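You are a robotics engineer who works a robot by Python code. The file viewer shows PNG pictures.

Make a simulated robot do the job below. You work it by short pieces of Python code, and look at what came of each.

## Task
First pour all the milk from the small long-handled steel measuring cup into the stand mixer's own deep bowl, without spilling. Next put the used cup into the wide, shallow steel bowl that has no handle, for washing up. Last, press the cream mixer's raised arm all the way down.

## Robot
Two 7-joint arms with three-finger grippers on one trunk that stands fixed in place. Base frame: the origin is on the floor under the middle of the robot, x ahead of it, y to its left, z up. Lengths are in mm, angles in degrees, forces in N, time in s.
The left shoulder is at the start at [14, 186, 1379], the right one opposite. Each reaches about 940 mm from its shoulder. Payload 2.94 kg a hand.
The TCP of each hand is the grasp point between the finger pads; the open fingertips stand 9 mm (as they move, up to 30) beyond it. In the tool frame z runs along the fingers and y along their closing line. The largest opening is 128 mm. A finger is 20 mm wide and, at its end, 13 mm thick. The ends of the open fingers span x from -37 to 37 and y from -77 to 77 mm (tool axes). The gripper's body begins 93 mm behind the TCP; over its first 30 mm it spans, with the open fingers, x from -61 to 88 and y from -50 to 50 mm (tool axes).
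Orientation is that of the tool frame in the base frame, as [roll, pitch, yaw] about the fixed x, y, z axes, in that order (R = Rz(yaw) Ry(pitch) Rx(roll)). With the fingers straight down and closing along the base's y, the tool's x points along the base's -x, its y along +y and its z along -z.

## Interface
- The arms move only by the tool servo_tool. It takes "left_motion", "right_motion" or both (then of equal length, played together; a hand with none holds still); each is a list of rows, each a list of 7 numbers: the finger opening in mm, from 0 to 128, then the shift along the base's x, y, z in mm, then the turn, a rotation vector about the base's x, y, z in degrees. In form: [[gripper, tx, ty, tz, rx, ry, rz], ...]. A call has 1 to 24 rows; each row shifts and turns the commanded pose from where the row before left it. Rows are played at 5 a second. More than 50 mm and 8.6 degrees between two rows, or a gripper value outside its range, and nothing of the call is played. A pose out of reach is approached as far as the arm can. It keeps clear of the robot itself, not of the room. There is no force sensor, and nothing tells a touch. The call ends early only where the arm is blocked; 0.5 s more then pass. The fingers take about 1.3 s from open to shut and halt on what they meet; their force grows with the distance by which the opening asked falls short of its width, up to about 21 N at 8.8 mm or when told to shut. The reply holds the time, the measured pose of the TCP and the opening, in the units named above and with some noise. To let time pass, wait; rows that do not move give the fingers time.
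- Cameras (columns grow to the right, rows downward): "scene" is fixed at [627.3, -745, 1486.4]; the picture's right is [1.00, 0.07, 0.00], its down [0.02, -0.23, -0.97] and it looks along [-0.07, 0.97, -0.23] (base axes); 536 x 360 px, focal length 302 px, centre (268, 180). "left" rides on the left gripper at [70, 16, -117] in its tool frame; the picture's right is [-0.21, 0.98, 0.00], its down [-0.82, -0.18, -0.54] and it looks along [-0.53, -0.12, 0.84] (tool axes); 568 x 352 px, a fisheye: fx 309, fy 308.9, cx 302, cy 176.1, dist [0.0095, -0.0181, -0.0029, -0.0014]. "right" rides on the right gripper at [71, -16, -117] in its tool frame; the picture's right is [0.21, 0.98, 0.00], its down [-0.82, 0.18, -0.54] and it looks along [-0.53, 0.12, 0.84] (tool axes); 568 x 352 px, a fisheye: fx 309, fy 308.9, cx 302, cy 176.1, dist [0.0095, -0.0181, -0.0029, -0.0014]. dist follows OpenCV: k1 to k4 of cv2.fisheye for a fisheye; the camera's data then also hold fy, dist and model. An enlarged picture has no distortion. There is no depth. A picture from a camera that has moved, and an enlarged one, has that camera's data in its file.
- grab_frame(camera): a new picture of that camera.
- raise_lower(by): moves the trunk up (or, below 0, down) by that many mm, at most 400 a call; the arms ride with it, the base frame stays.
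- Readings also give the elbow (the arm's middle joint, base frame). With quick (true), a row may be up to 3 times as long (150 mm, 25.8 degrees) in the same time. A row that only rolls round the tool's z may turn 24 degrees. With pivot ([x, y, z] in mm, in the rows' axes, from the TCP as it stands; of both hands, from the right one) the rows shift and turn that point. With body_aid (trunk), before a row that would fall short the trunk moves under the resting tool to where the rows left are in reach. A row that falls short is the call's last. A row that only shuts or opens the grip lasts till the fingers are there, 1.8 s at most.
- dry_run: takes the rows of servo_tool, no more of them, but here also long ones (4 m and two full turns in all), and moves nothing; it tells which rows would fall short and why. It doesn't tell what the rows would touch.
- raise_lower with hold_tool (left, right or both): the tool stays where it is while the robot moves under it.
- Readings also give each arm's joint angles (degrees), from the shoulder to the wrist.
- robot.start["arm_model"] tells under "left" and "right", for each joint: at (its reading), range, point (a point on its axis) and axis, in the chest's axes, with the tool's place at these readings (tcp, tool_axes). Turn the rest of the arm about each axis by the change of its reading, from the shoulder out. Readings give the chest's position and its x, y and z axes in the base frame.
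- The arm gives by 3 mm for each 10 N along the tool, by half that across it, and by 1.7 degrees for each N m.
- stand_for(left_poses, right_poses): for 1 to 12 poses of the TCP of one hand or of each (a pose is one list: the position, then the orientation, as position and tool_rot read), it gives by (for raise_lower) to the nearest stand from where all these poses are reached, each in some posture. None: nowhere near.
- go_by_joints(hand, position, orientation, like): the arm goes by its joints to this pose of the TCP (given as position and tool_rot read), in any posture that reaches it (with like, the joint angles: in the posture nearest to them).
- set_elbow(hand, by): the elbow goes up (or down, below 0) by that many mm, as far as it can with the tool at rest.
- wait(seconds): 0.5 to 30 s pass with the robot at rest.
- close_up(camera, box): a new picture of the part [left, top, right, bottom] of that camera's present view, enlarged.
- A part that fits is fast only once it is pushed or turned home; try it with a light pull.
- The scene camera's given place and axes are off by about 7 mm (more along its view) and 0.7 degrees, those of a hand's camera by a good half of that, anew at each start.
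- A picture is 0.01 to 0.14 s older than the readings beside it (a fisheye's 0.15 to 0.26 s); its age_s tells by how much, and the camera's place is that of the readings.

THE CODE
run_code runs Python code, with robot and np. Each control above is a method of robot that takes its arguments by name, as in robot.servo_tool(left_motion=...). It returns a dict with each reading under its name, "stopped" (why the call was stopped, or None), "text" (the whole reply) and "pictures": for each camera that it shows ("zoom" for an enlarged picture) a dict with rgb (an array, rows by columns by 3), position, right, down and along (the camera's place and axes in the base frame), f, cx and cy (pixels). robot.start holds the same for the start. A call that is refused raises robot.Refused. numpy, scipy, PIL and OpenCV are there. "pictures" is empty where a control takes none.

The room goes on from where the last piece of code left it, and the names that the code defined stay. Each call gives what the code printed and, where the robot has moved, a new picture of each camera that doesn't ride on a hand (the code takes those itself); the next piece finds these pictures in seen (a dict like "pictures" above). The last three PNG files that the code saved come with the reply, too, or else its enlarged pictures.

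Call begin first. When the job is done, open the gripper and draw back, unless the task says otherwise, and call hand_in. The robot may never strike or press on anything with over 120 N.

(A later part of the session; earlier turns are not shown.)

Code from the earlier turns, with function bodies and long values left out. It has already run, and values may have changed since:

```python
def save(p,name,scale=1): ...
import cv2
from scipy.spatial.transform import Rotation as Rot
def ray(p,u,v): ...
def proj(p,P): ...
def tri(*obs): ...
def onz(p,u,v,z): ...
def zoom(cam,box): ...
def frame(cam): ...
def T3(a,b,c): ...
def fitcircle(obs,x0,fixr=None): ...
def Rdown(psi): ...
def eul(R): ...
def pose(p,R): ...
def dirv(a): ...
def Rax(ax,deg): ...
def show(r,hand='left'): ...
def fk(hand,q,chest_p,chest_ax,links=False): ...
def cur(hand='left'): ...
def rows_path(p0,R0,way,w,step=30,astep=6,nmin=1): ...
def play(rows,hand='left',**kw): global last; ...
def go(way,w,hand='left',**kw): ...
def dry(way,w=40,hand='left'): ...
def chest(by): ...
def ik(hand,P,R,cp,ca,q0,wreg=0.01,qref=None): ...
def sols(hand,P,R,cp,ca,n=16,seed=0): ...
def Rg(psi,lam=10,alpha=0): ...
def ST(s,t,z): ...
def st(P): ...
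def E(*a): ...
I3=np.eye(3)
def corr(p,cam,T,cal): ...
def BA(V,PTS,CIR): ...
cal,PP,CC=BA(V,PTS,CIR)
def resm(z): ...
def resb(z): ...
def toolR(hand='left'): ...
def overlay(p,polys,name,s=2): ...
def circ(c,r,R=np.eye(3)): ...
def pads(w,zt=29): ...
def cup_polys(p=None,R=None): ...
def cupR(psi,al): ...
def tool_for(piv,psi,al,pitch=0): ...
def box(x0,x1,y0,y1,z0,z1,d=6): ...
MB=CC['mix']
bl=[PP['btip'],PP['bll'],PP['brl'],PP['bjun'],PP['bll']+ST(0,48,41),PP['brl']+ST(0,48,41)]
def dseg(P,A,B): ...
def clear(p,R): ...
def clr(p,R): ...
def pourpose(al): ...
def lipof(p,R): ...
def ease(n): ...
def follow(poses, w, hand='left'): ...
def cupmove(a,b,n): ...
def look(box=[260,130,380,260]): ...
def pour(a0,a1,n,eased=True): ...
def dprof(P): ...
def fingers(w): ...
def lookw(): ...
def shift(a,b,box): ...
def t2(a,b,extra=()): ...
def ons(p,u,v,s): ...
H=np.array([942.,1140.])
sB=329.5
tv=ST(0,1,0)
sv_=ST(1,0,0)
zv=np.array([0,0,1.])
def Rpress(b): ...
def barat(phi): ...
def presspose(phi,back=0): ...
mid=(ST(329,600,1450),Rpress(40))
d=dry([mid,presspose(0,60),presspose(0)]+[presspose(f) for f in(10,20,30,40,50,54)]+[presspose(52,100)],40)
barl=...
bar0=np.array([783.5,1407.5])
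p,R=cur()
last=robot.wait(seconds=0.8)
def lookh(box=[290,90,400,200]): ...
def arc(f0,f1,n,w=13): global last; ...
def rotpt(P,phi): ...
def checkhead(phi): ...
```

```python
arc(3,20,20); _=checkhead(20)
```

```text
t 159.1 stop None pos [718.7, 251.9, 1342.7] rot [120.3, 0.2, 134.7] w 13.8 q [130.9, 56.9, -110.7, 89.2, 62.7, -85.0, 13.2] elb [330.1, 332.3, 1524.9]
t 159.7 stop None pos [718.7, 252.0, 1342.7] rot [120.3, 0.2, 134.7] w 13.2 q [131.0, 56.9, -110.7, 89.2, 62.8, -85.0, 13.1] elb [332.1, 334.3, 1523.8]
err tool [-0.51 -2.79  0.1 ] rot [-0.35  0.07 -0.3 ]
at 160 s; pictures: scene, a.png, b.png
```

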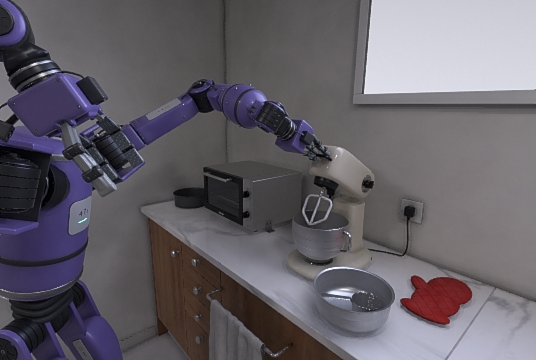

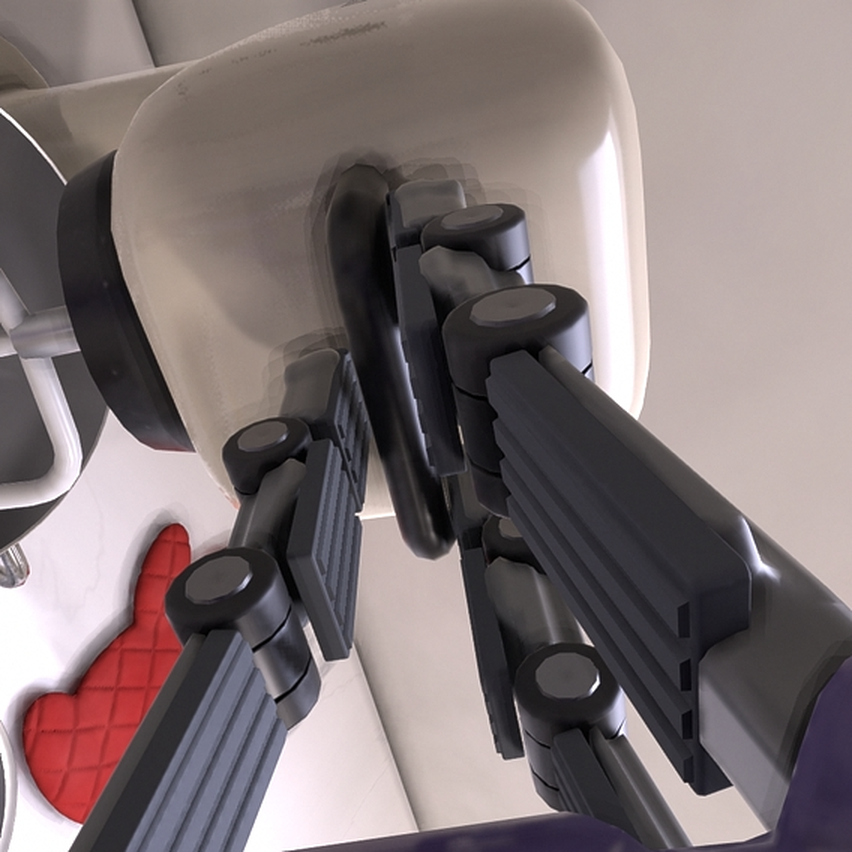

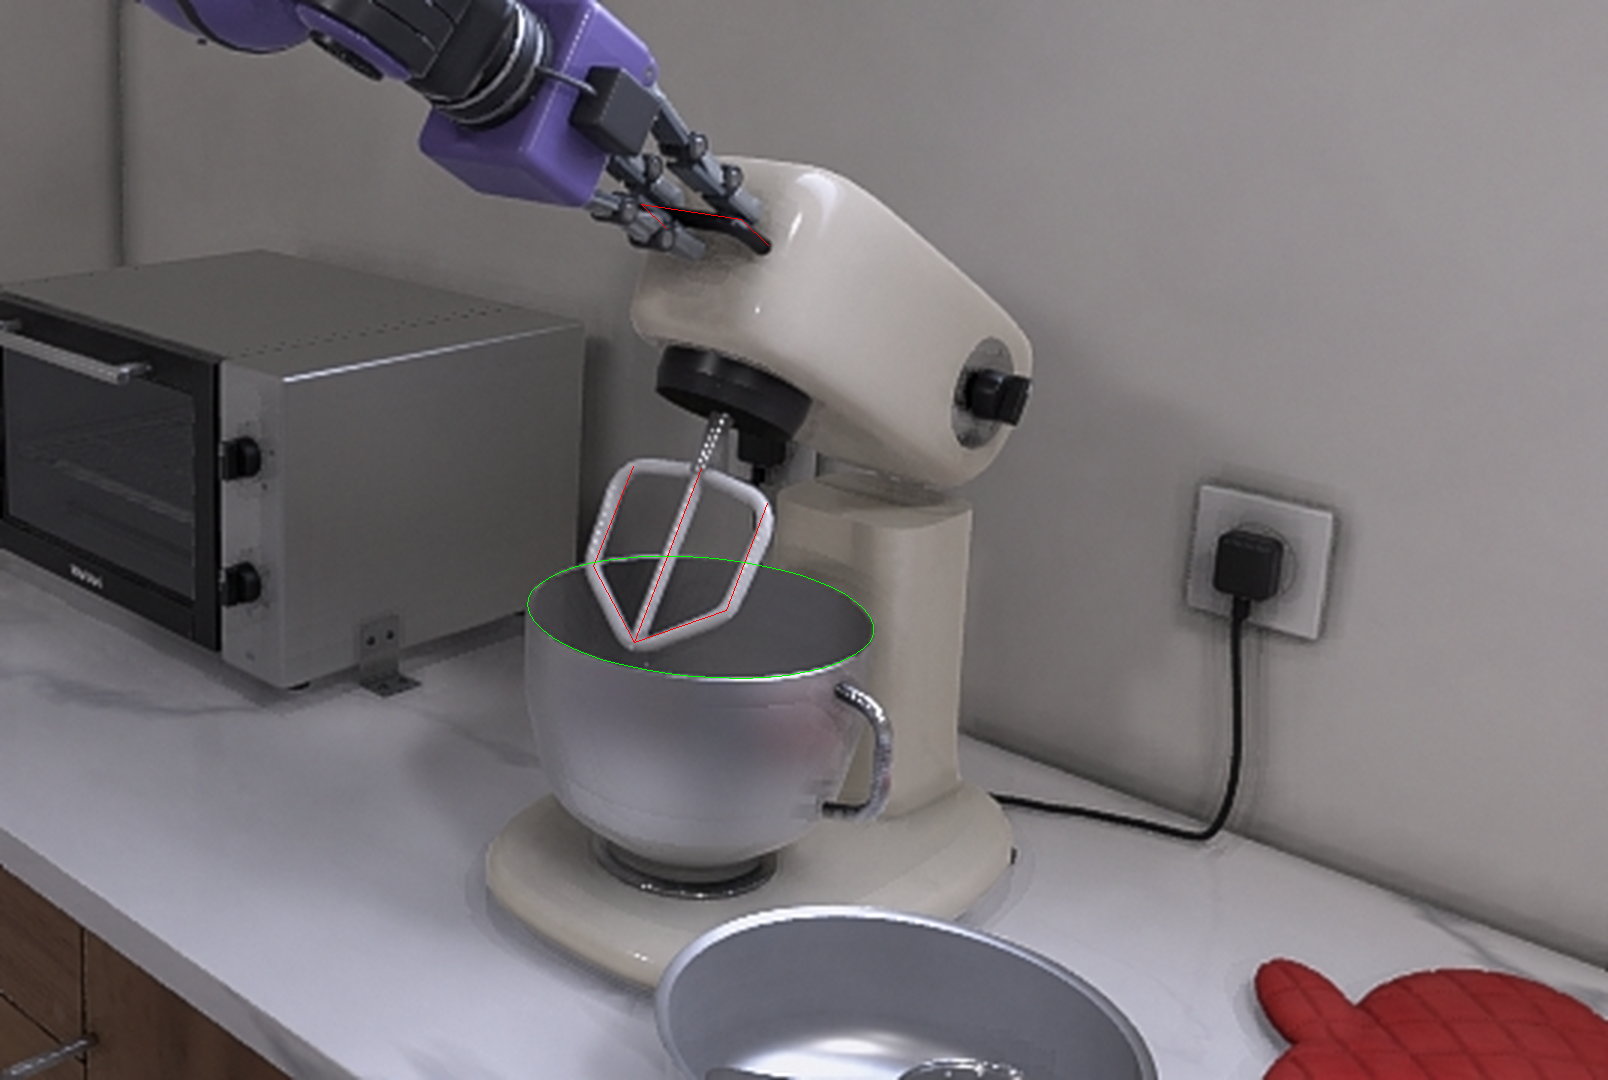

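```python
arc(20,44,24); _=checkhead(44)
```

```text
t 164.8 stop None pos [676.4, 209.5, 1225.7] rot [100.8, -0.2, 135.0] w 13.2 q [121.7, 45.0, -120.1, 102.0, 43.2, -99.7, 42.5] elb [375.8, 280.0, 1475.8]
t 165.4 stop None pos [676.4, 209.8, 1225.5] rot [100.8, -0.2, 135.0] w 13.6 q [121.7, 45.0, -120.0, 102.0, 43.3, -99.7, 42.5] elb [375.8, 280.0, 1475.8]
err tool [-0.44  0.22  0.15] rot [ 0.14  0.14 -0.  ]
at 165 s; pictures: scene, a.png, b.png
```

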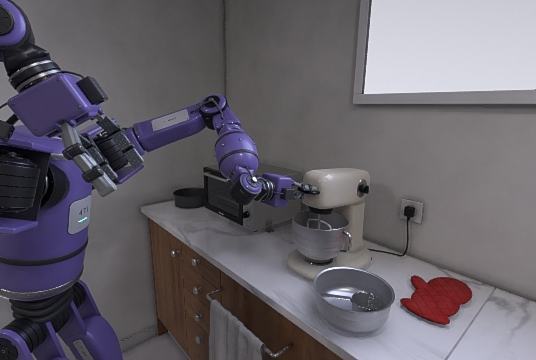

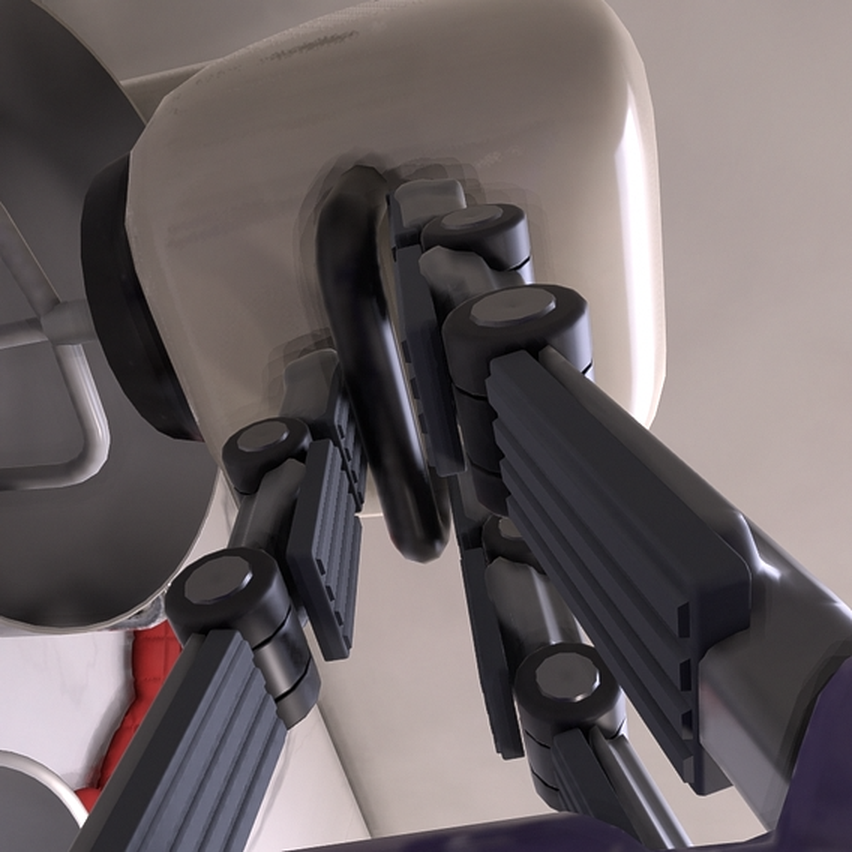

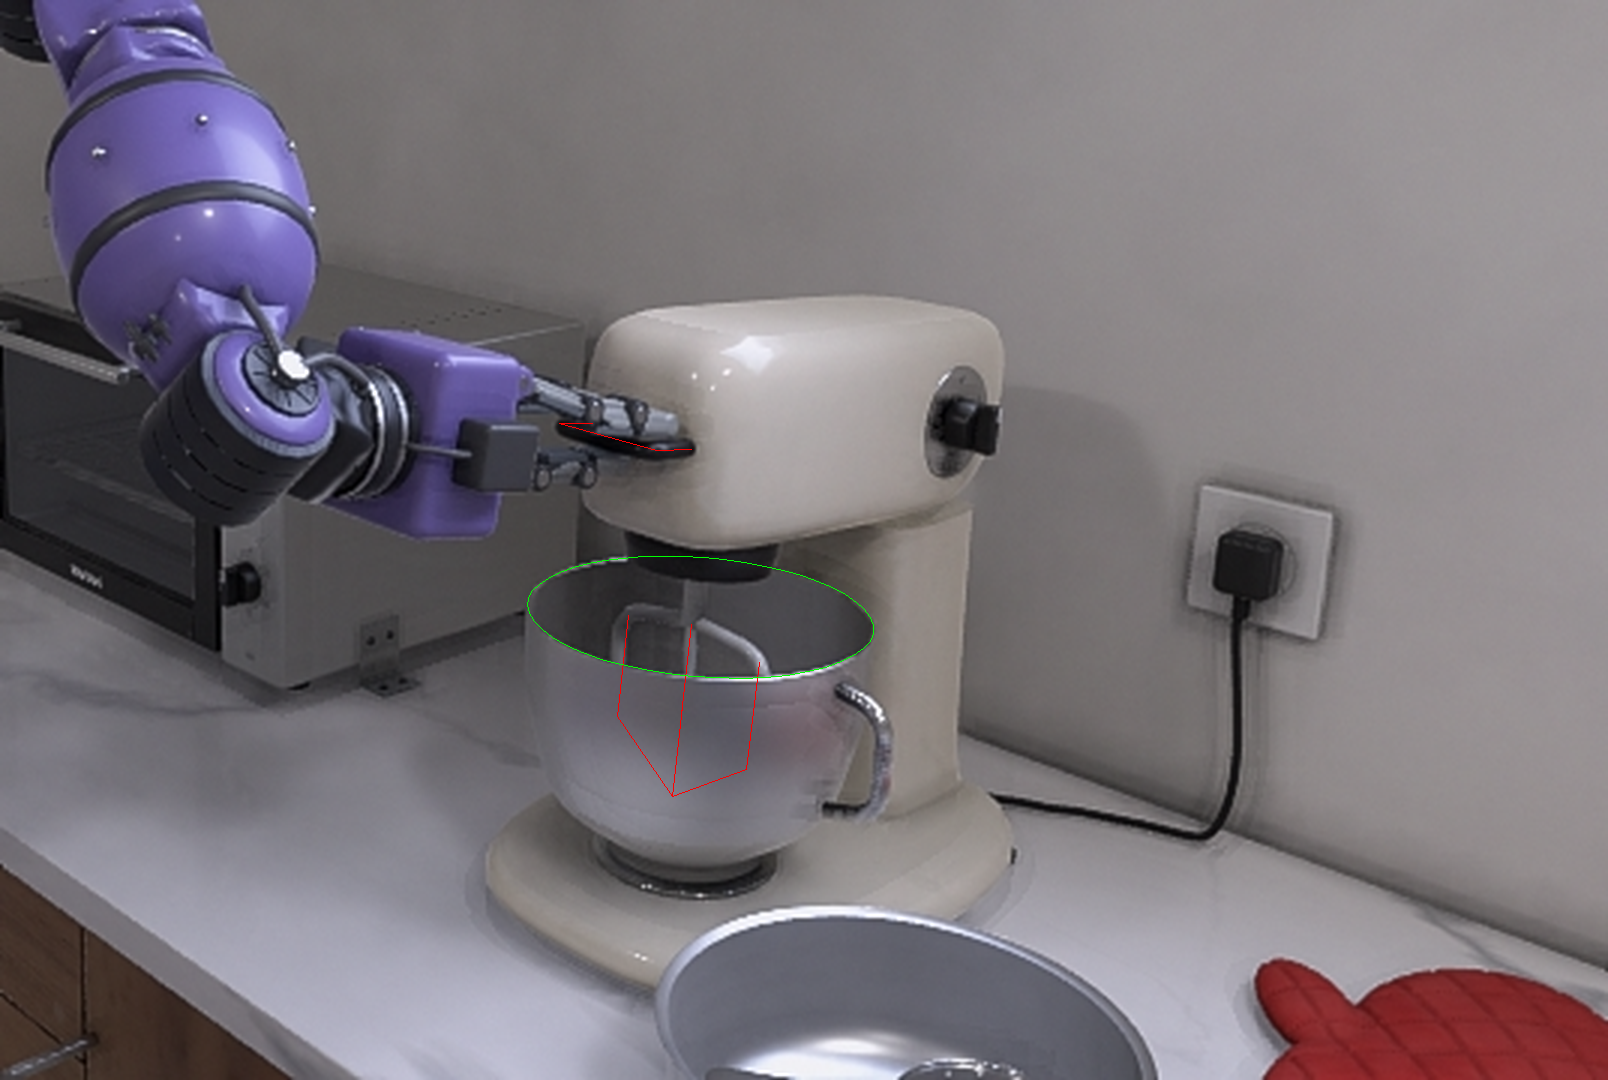

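```python
hb=[296,160,376,230]
zprev=zoom('scene',hb); z44=zprev; save(zprev,'c.png',2)
def edge_top(z,cols=range(150,260,4)):
    g=z['rgb'].astype(float); g=(g[...,0]-g[...,2])+0.5*g.mean(2); g=cv2.GaussianBlur(g,(0,0),1.2)
    d=np.diff(g[20:140],axis=0); return np.median([20+np.argmax(d[:,c]) for c in cols])
def stepphi(f0,f1,w=13):
    global last
    (p0,R0_),(p1,R1_)=presspose(f0),presspose(f1)
    row=[w]+list(map(float,(p1-p0)/2))+list(map(float,(R1_*R0_.inv()).as_rotvec(degrees=True)/2))
    last=robot.servo_tool(left_motion=[row,row]); stp=last['stopped']; last=robot.wait(seconds=0.6)
    p,R=cur(); e=R.as_matrix().T@(p-p1); z=zoom('scene',hb)
    print(f1,stp,'z',p[2],'w',last['left_width'],'err',e.round(1),'pitch err',round(float((R*R1_.inv()).as_rotvec(degrees=True)@sv_),2),'edge',edge_top(z))
    return e,z
print(edge_top(zprev)); phi=44
while phi<53:
    e,z=stepphi(phi,phi+1); phi+=1
    if e[1]>3.5 or last['left_width']>17: break
save(z,'b.png',2); save(zoom('left',[170,20,450,300]),'a.png',1.5)
```

```text
46.5
45 None z 1221.0 w 13.6 err [-0.9  1.2  0.3] pitch err 0.1 edge 50.0
46 None z 1214.2 w 14.4 err [-0.7 -0.1  0.2] pitch err -0.1 edge 54.5
47 None z 1208.8 w 14.3 err [-1.   0.   0.7] pitch err -0.4 edge 58.0
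48 None z 1203.4 w 13.7 err [-1.2  0.1  0.3] pitch err -0.1 edge 60.5
49 None z 1199.2 w 14.1 err [0.1 1.5 0.3] pitch err 0.1 edge 62.0
50 None z 1196.6 w 15.4 err [-1.1  4.4 -0.3] pitch err 0.9 edge 62.0
at 174 s; pictures: scene, c.png, b.png, a.png
```

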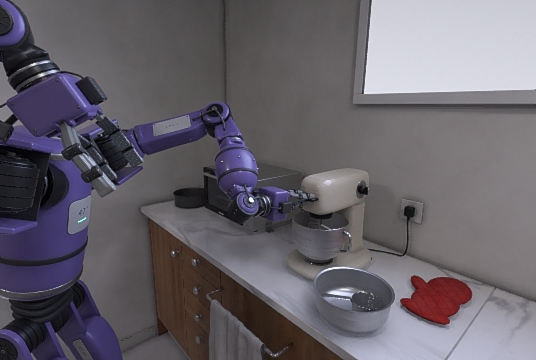

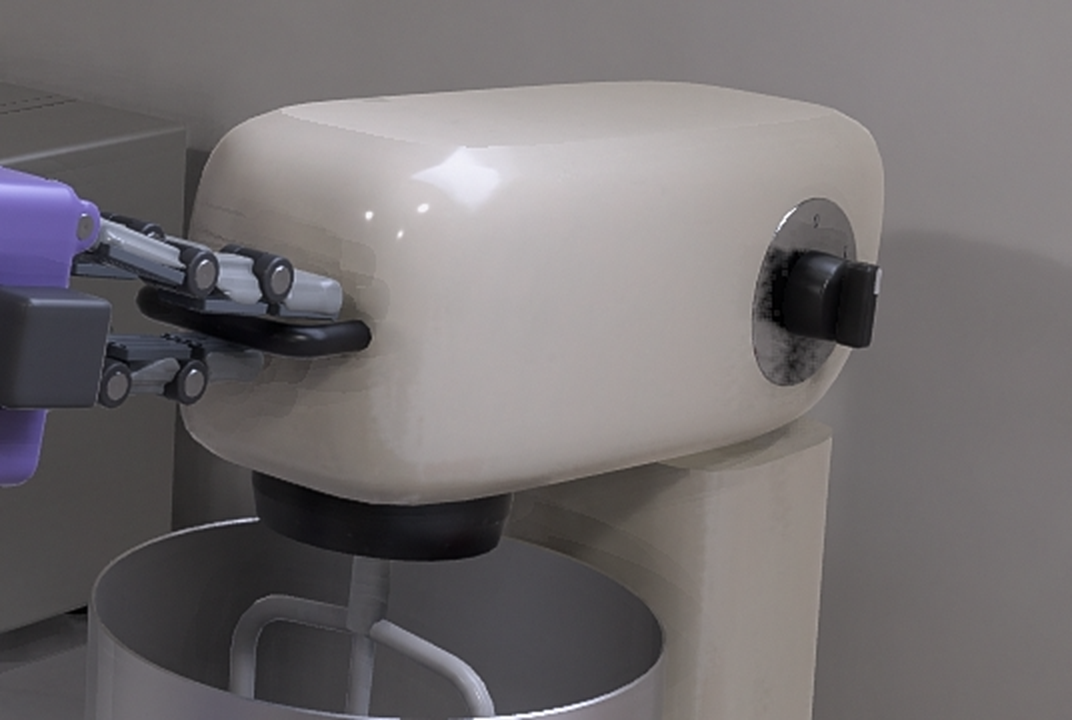

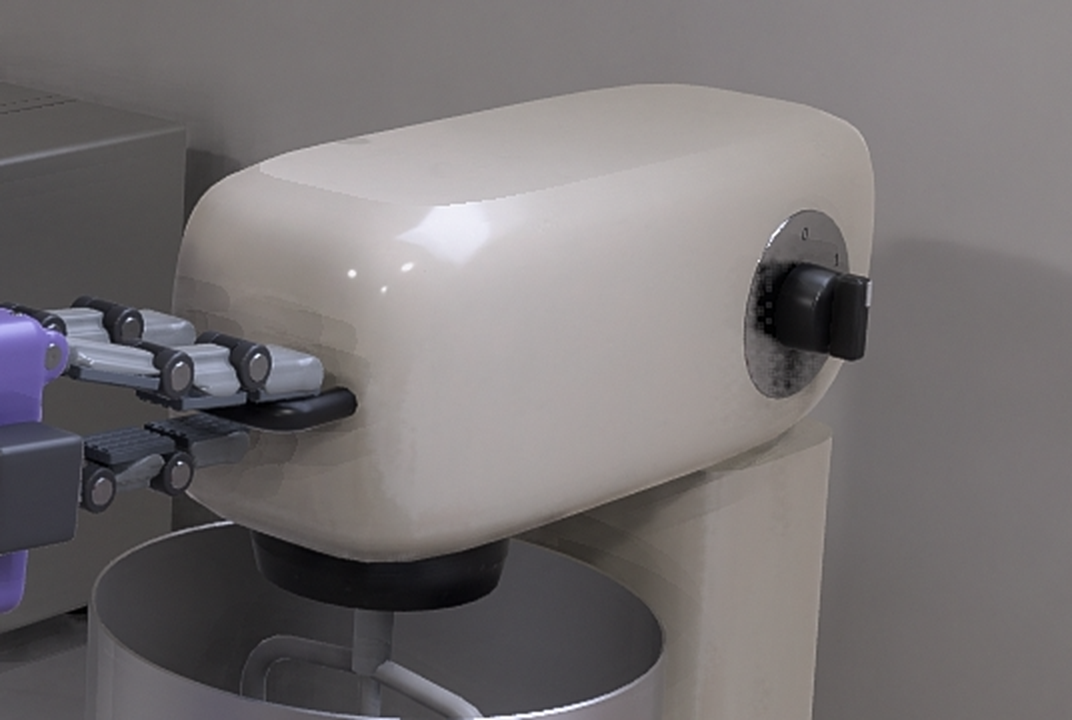

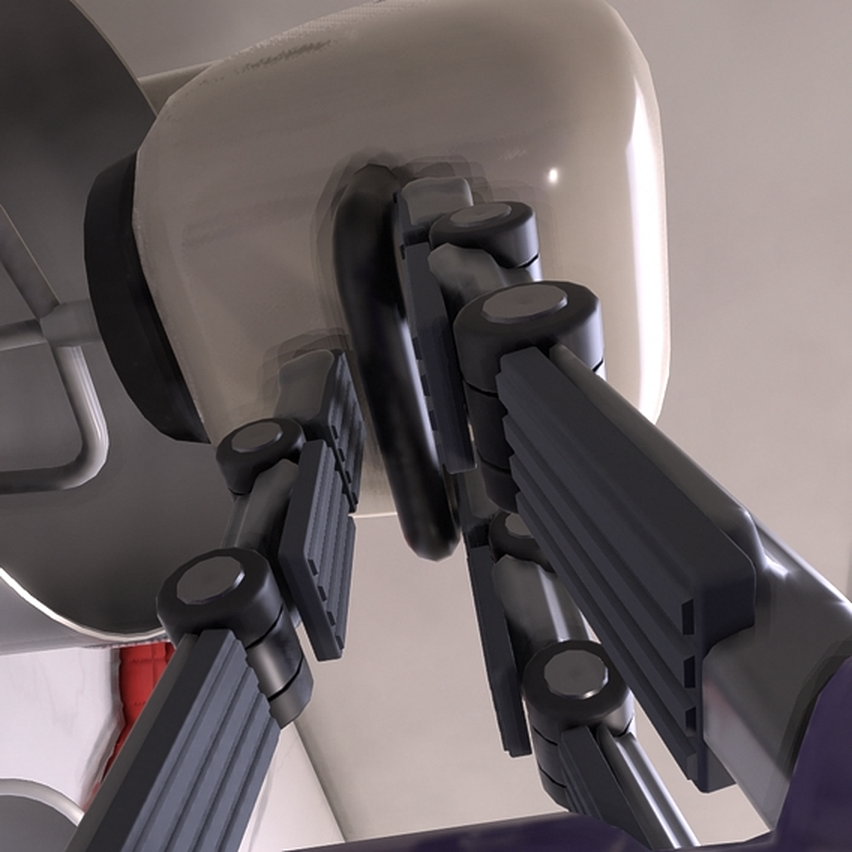

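```python
z50=z
for _ in range(2):
    e,z=stepphi(phi,phi+1); phi+=1
    print('shift nose',shift(z50,z,(170,85,260,155)),'bowl',shift(z50,z,(280,280,345,340)))
    if last['left_width']>21: break
save(z,'b.png',2); save(zoom('left',[170,20,450,300]),'a.png',1.5); zpress=z
```

```text
51 None z 1195.7 w 17.5 err [0.8 9.2 2. ] pitch err 1.5 edge 62.0
shift nose (np.int64(0), np.int64(0), 1.0) bowl (np.int64(0), np.int64(0), 1.0)
52 None z 1196.5 w 16.9 err [-0.4 15.6  2.5] pitch err 2.3 edge 62.0
shift nose (np.int64(0), np.int64(0), 1.0) bowl (np.int64(0), np.int64(0), 1.0)
at 176 s; pictures: scene, b.png, a.png
```

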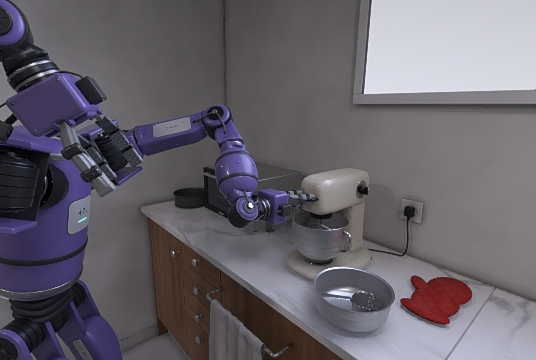

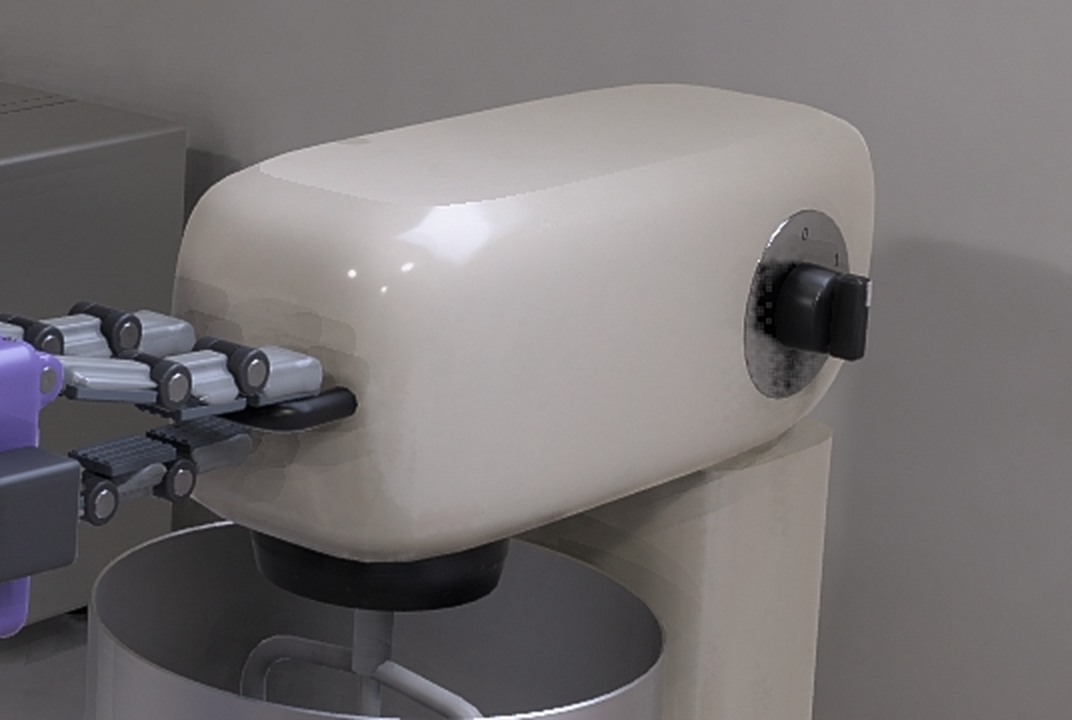

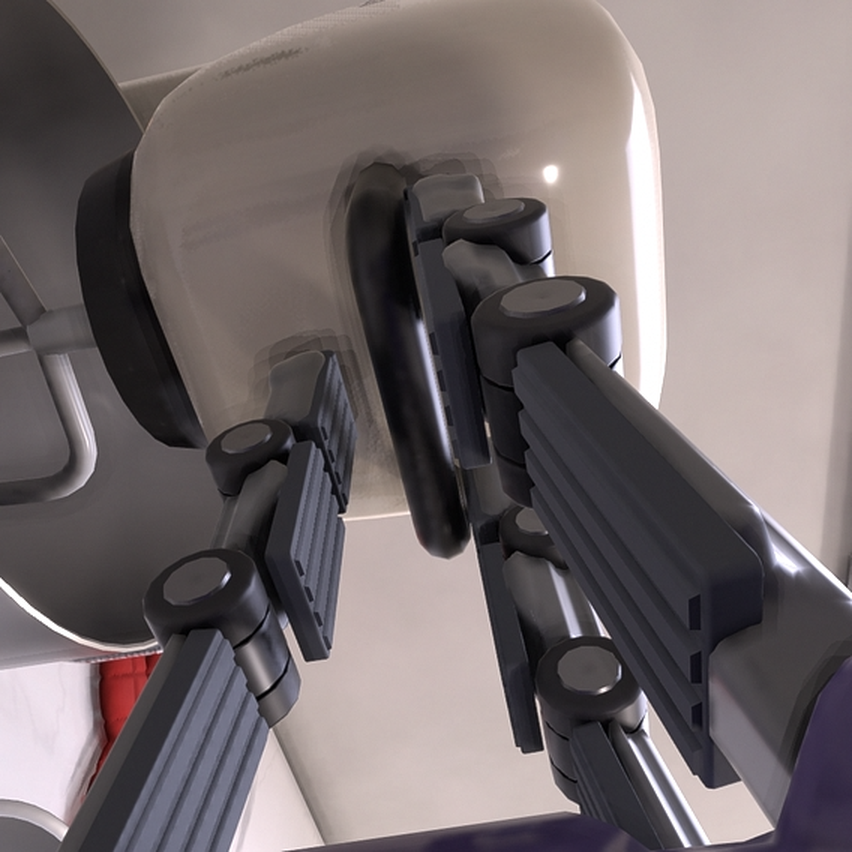

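```python
e,z=stepphi(52,49.3)
play([[w,0,0,0,0,0,0] for w in(25,35,45)]); last=robot.wait(seconds=0.7)
p,R=cur(); zt=R.as_matrix()[:,2]
follow([(p,R)]+[(p-110*u*zt+[0,0,0],R) for u in ease(12)],45)
play([[128,0,0,0,0,0,0]]); last=robot.wait(seconds=3); show(last)
z=zoom('scene',hb); print('shift nose',shift(zpress,z,(170,85,260,155)),edge_top(z)); zend=z
Wz=corr(z,'s',I3,cal)
overlay(Wz,[(np.array([ST(329.5,728.3,1060),ST(329.5,728.3,1130)]),'red'),(circ(MB[:3],MB[3]),'lime')],'b.png')
save(frame('left'),'a.png',2)
```

```text
49.3 None z 1198.8 w 14.0 err [-1.9  2.5 -2.1] pitch err 0.56 edge 62.0
t 179.6 stop None pos [672.2, 203.8, 1197.5] rot [96.7, 0.1, 135.0] w 45.4 q [118.5, 41.2, -122.1, 101.2, 40.1, -103.4, 47.4] elb [395.9, 263.8, 1445.4]
t 183.1 stop None pos [594.7, 129.2, 1208.9] rot [96.7, 0.1, 135.0] w 45.4 q [129.0, 30.2, -125.3, 110.1, 57.2, -109.1, 60.0] elb [385.4, 180.8, 1490.9]
t 184.5 stop None pos [595.0, 129.3, 1208.8] rot [96.7, 0.1, 135.0] w 127.5 q [128.9, 30.2, -125.2, 110.0, 57.2, -109.2, 59.9] elb [382.7, 180.3, 1488.3]
t 187.5 stop None pos [595.0, 129.2, 1208.7] rot [96.7, 0.1, 135.0] w 127.5 q [128.9, 30.2, -125.2, 110.0, 57.2, -109.2, 59.9] elb [382.7, 180.3, 1488.3]
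shift nose (np.int64(0), np.int64(0), 1.0) 62.0
at 188 s; pictures: scene, b.png, a.png
```

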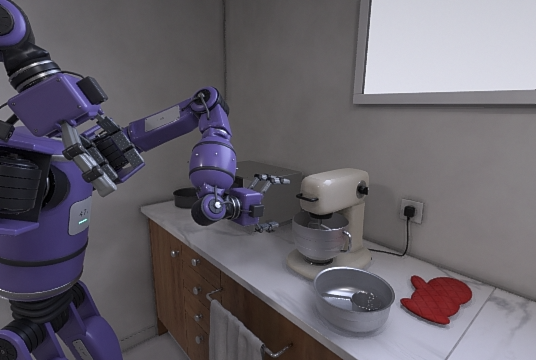

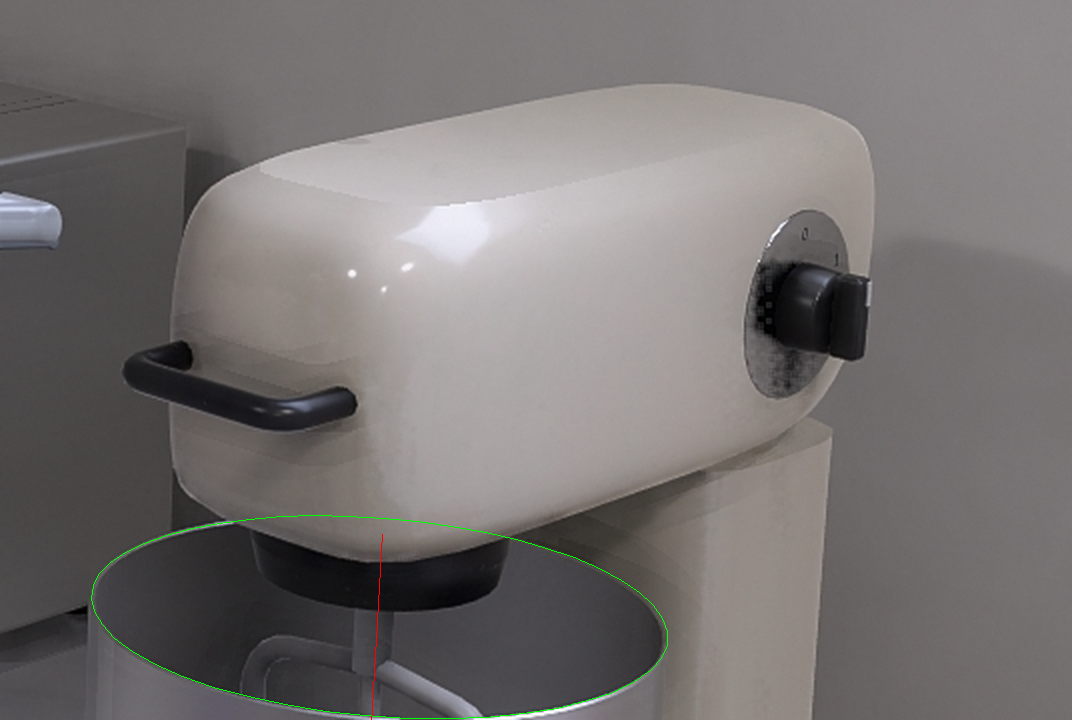

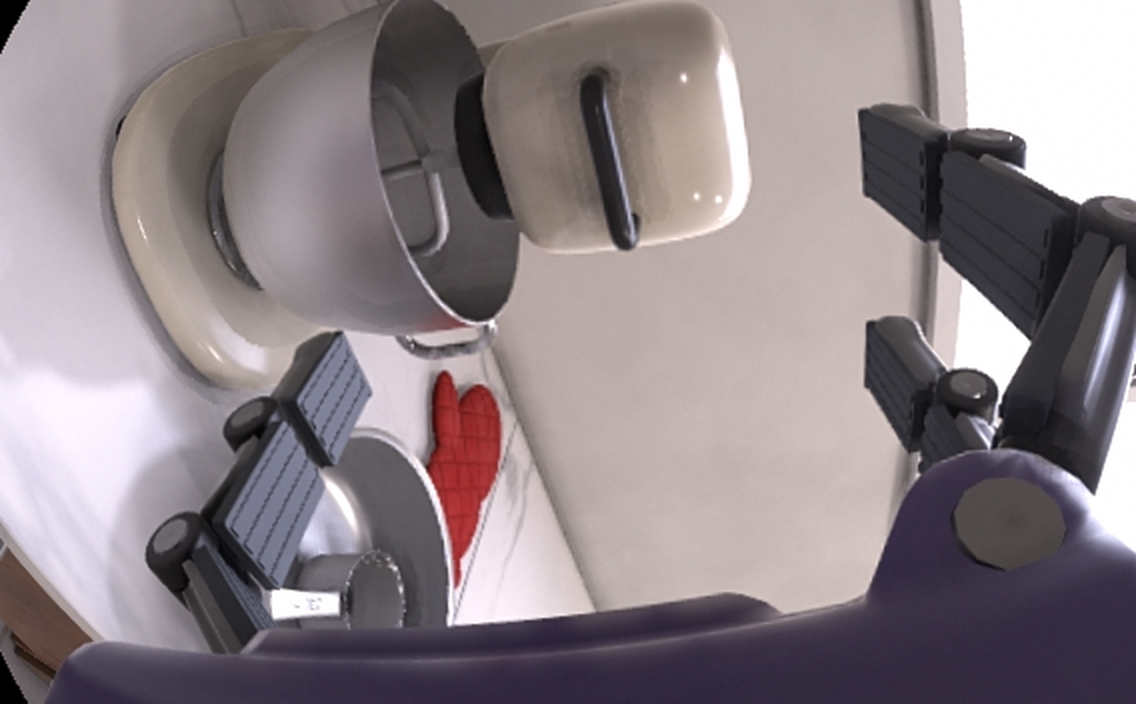

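```python
way=[([520,120,1230],Rpress(15)),([470,280,1260],Rg(195,35))]
d=dry(way,128)
if 'every row' in d['text']:
    go(way,128); last=robot.wait(seconds=1); show(last)
Lf=zoom('left',[200,0,500,300]); save(Lf,'a.png',2)
zf=zoom('scene',[170,110,440,350]); save(zf,'b.png',2.5)
zj=zoom('scene',[330,190,375,222]); save(zj,'c.png',2)
```

```text
3 every row is in reach
t 191.4 stop None pos [469.6, 279.7, 1260.0] rot [179.8, 34.9, -165.1] w 127.5 q [135.4, 99.1, -108.5, 136.9, 78.1, -74.6, 80.7] elb [142.3, 511.7, 1485.6]
t 192.4 stop None pos [469.2, 277.8, 1260.2] rot [179.7, 35.0, -165.3] w 127.5 q [135.4, 99.0, -108.4, 136.9, 78.2, -74.7, 80.6] elb [140.1, 514.7, 1487.0]
at 192 s; pictures: scene, a.png, b.png, c.png
```

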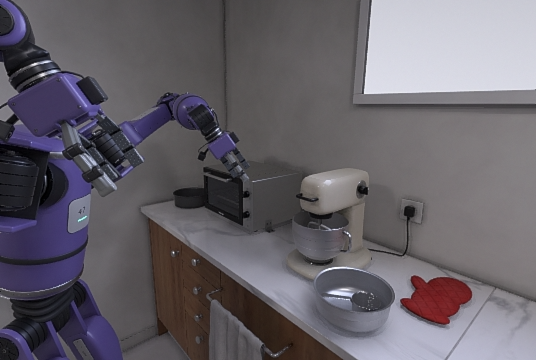

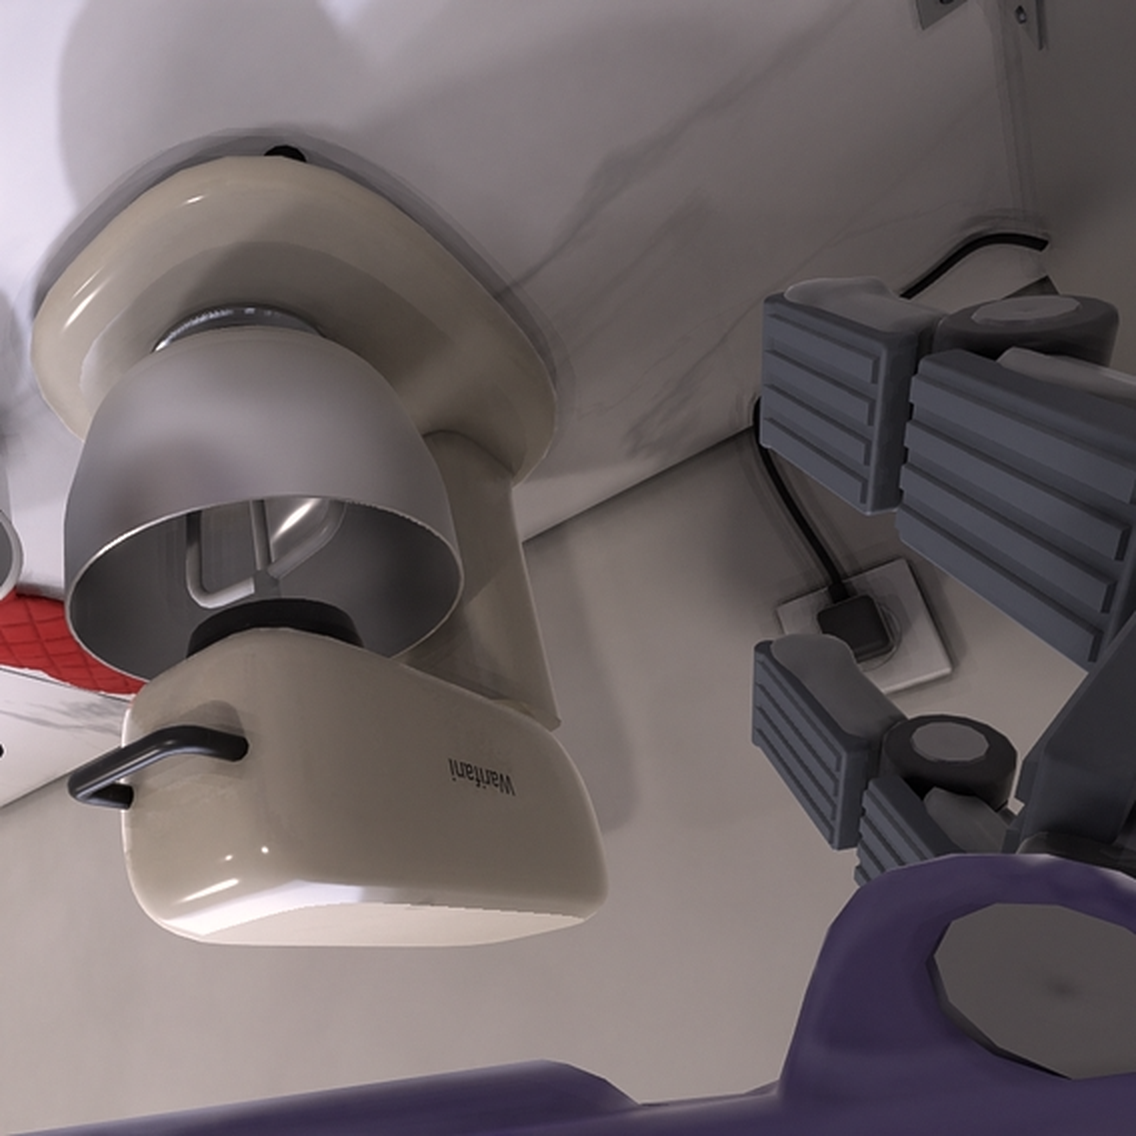

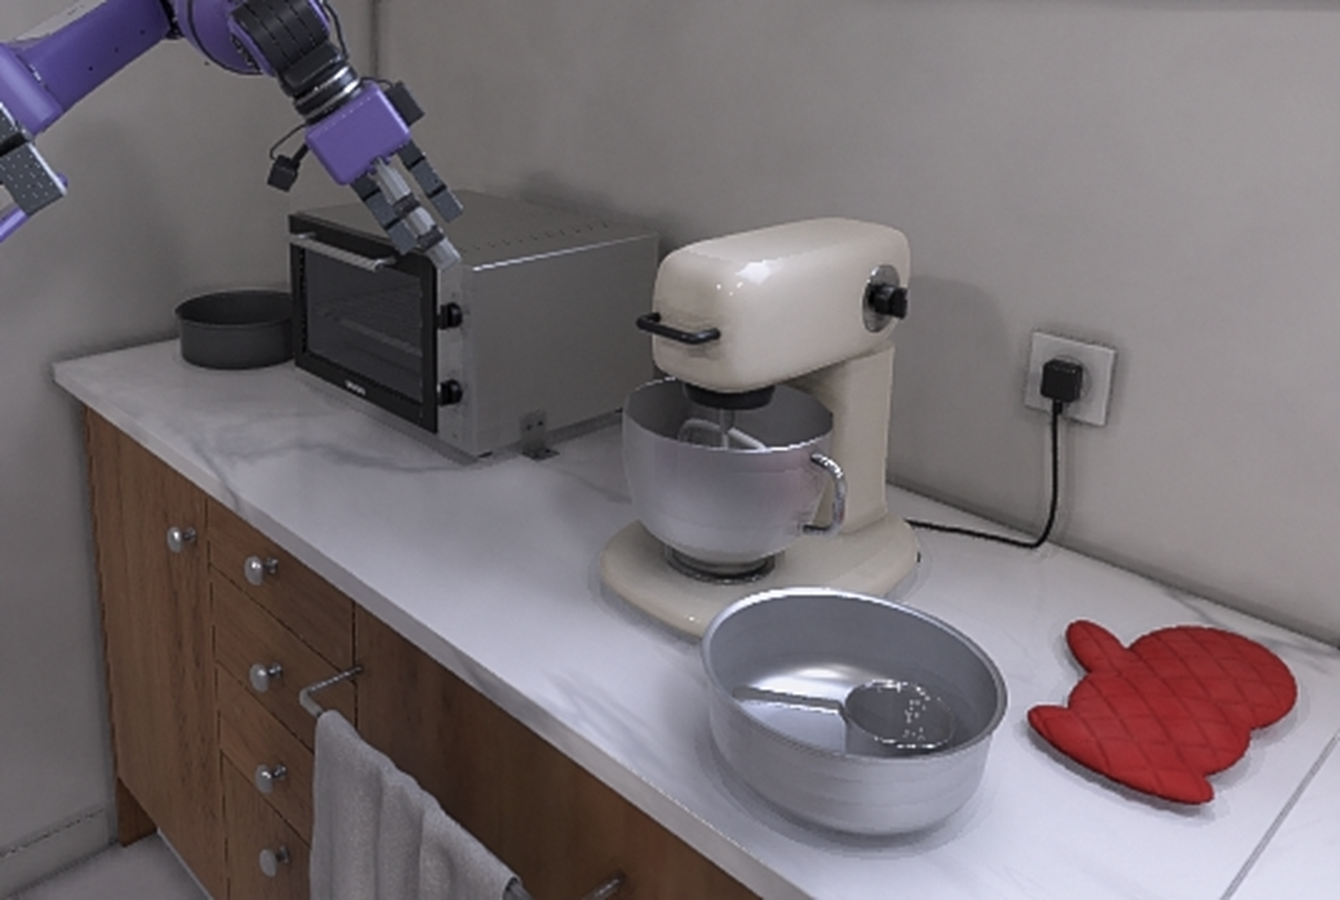

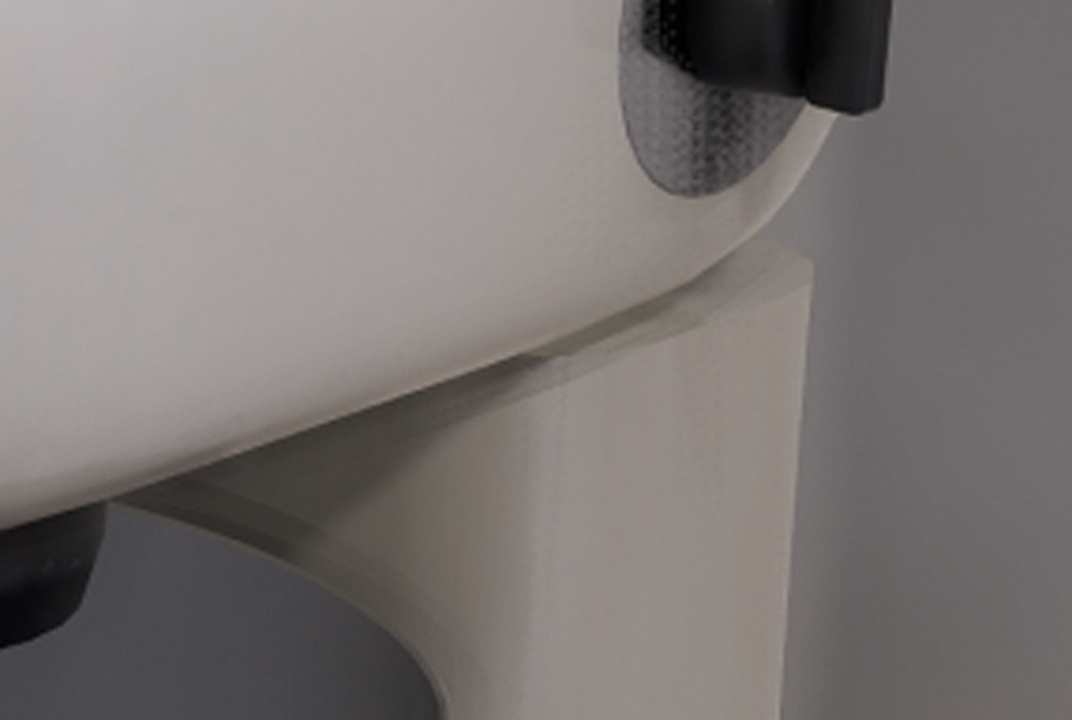

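```python
Wj=corr(zj,'s',I3,cal)
def ons2(p,u,v,s):
    o,d=ray(p,u,v);k=(s-st(o)[0])/st(d)[0];return st(o+k*d)
pts=np.array([ons2(Wj,u/2,v/2,382) for u,v in[(130,492),(240,452),(340,416),(440,382),(520,355),(620,315)]]);print(pts)
print('slope deg',np.degrees(np.arctan(np.polyfit(pts[:,1],pts[:,2],1)[0])))
z=zoom('scene',hb); print('shift nose since the press',shift(zpress,z,(170,85,260,155)))
```

```text
[[ 382.    734.43 1143.24]
 [ 382.    762.28 1143.62]
 [ 382.    788.45 1143.9 ]
 [ 382.    815.52 1143.86]
 [ 382.    837.82 1143.78]
 [ 382.    866.38 1144.8 ]]
slope deg 0.5220601189310262
shift nose since the press (np.int64(0), np.int64(0), 1.0)
at 192 s; pictures: 338_zoom.png
```

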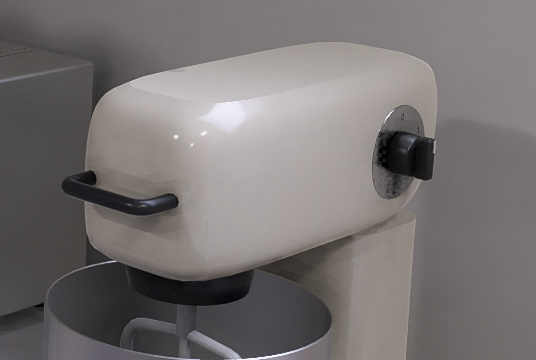

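Request:
hand_in()

```text
Handed in.
```

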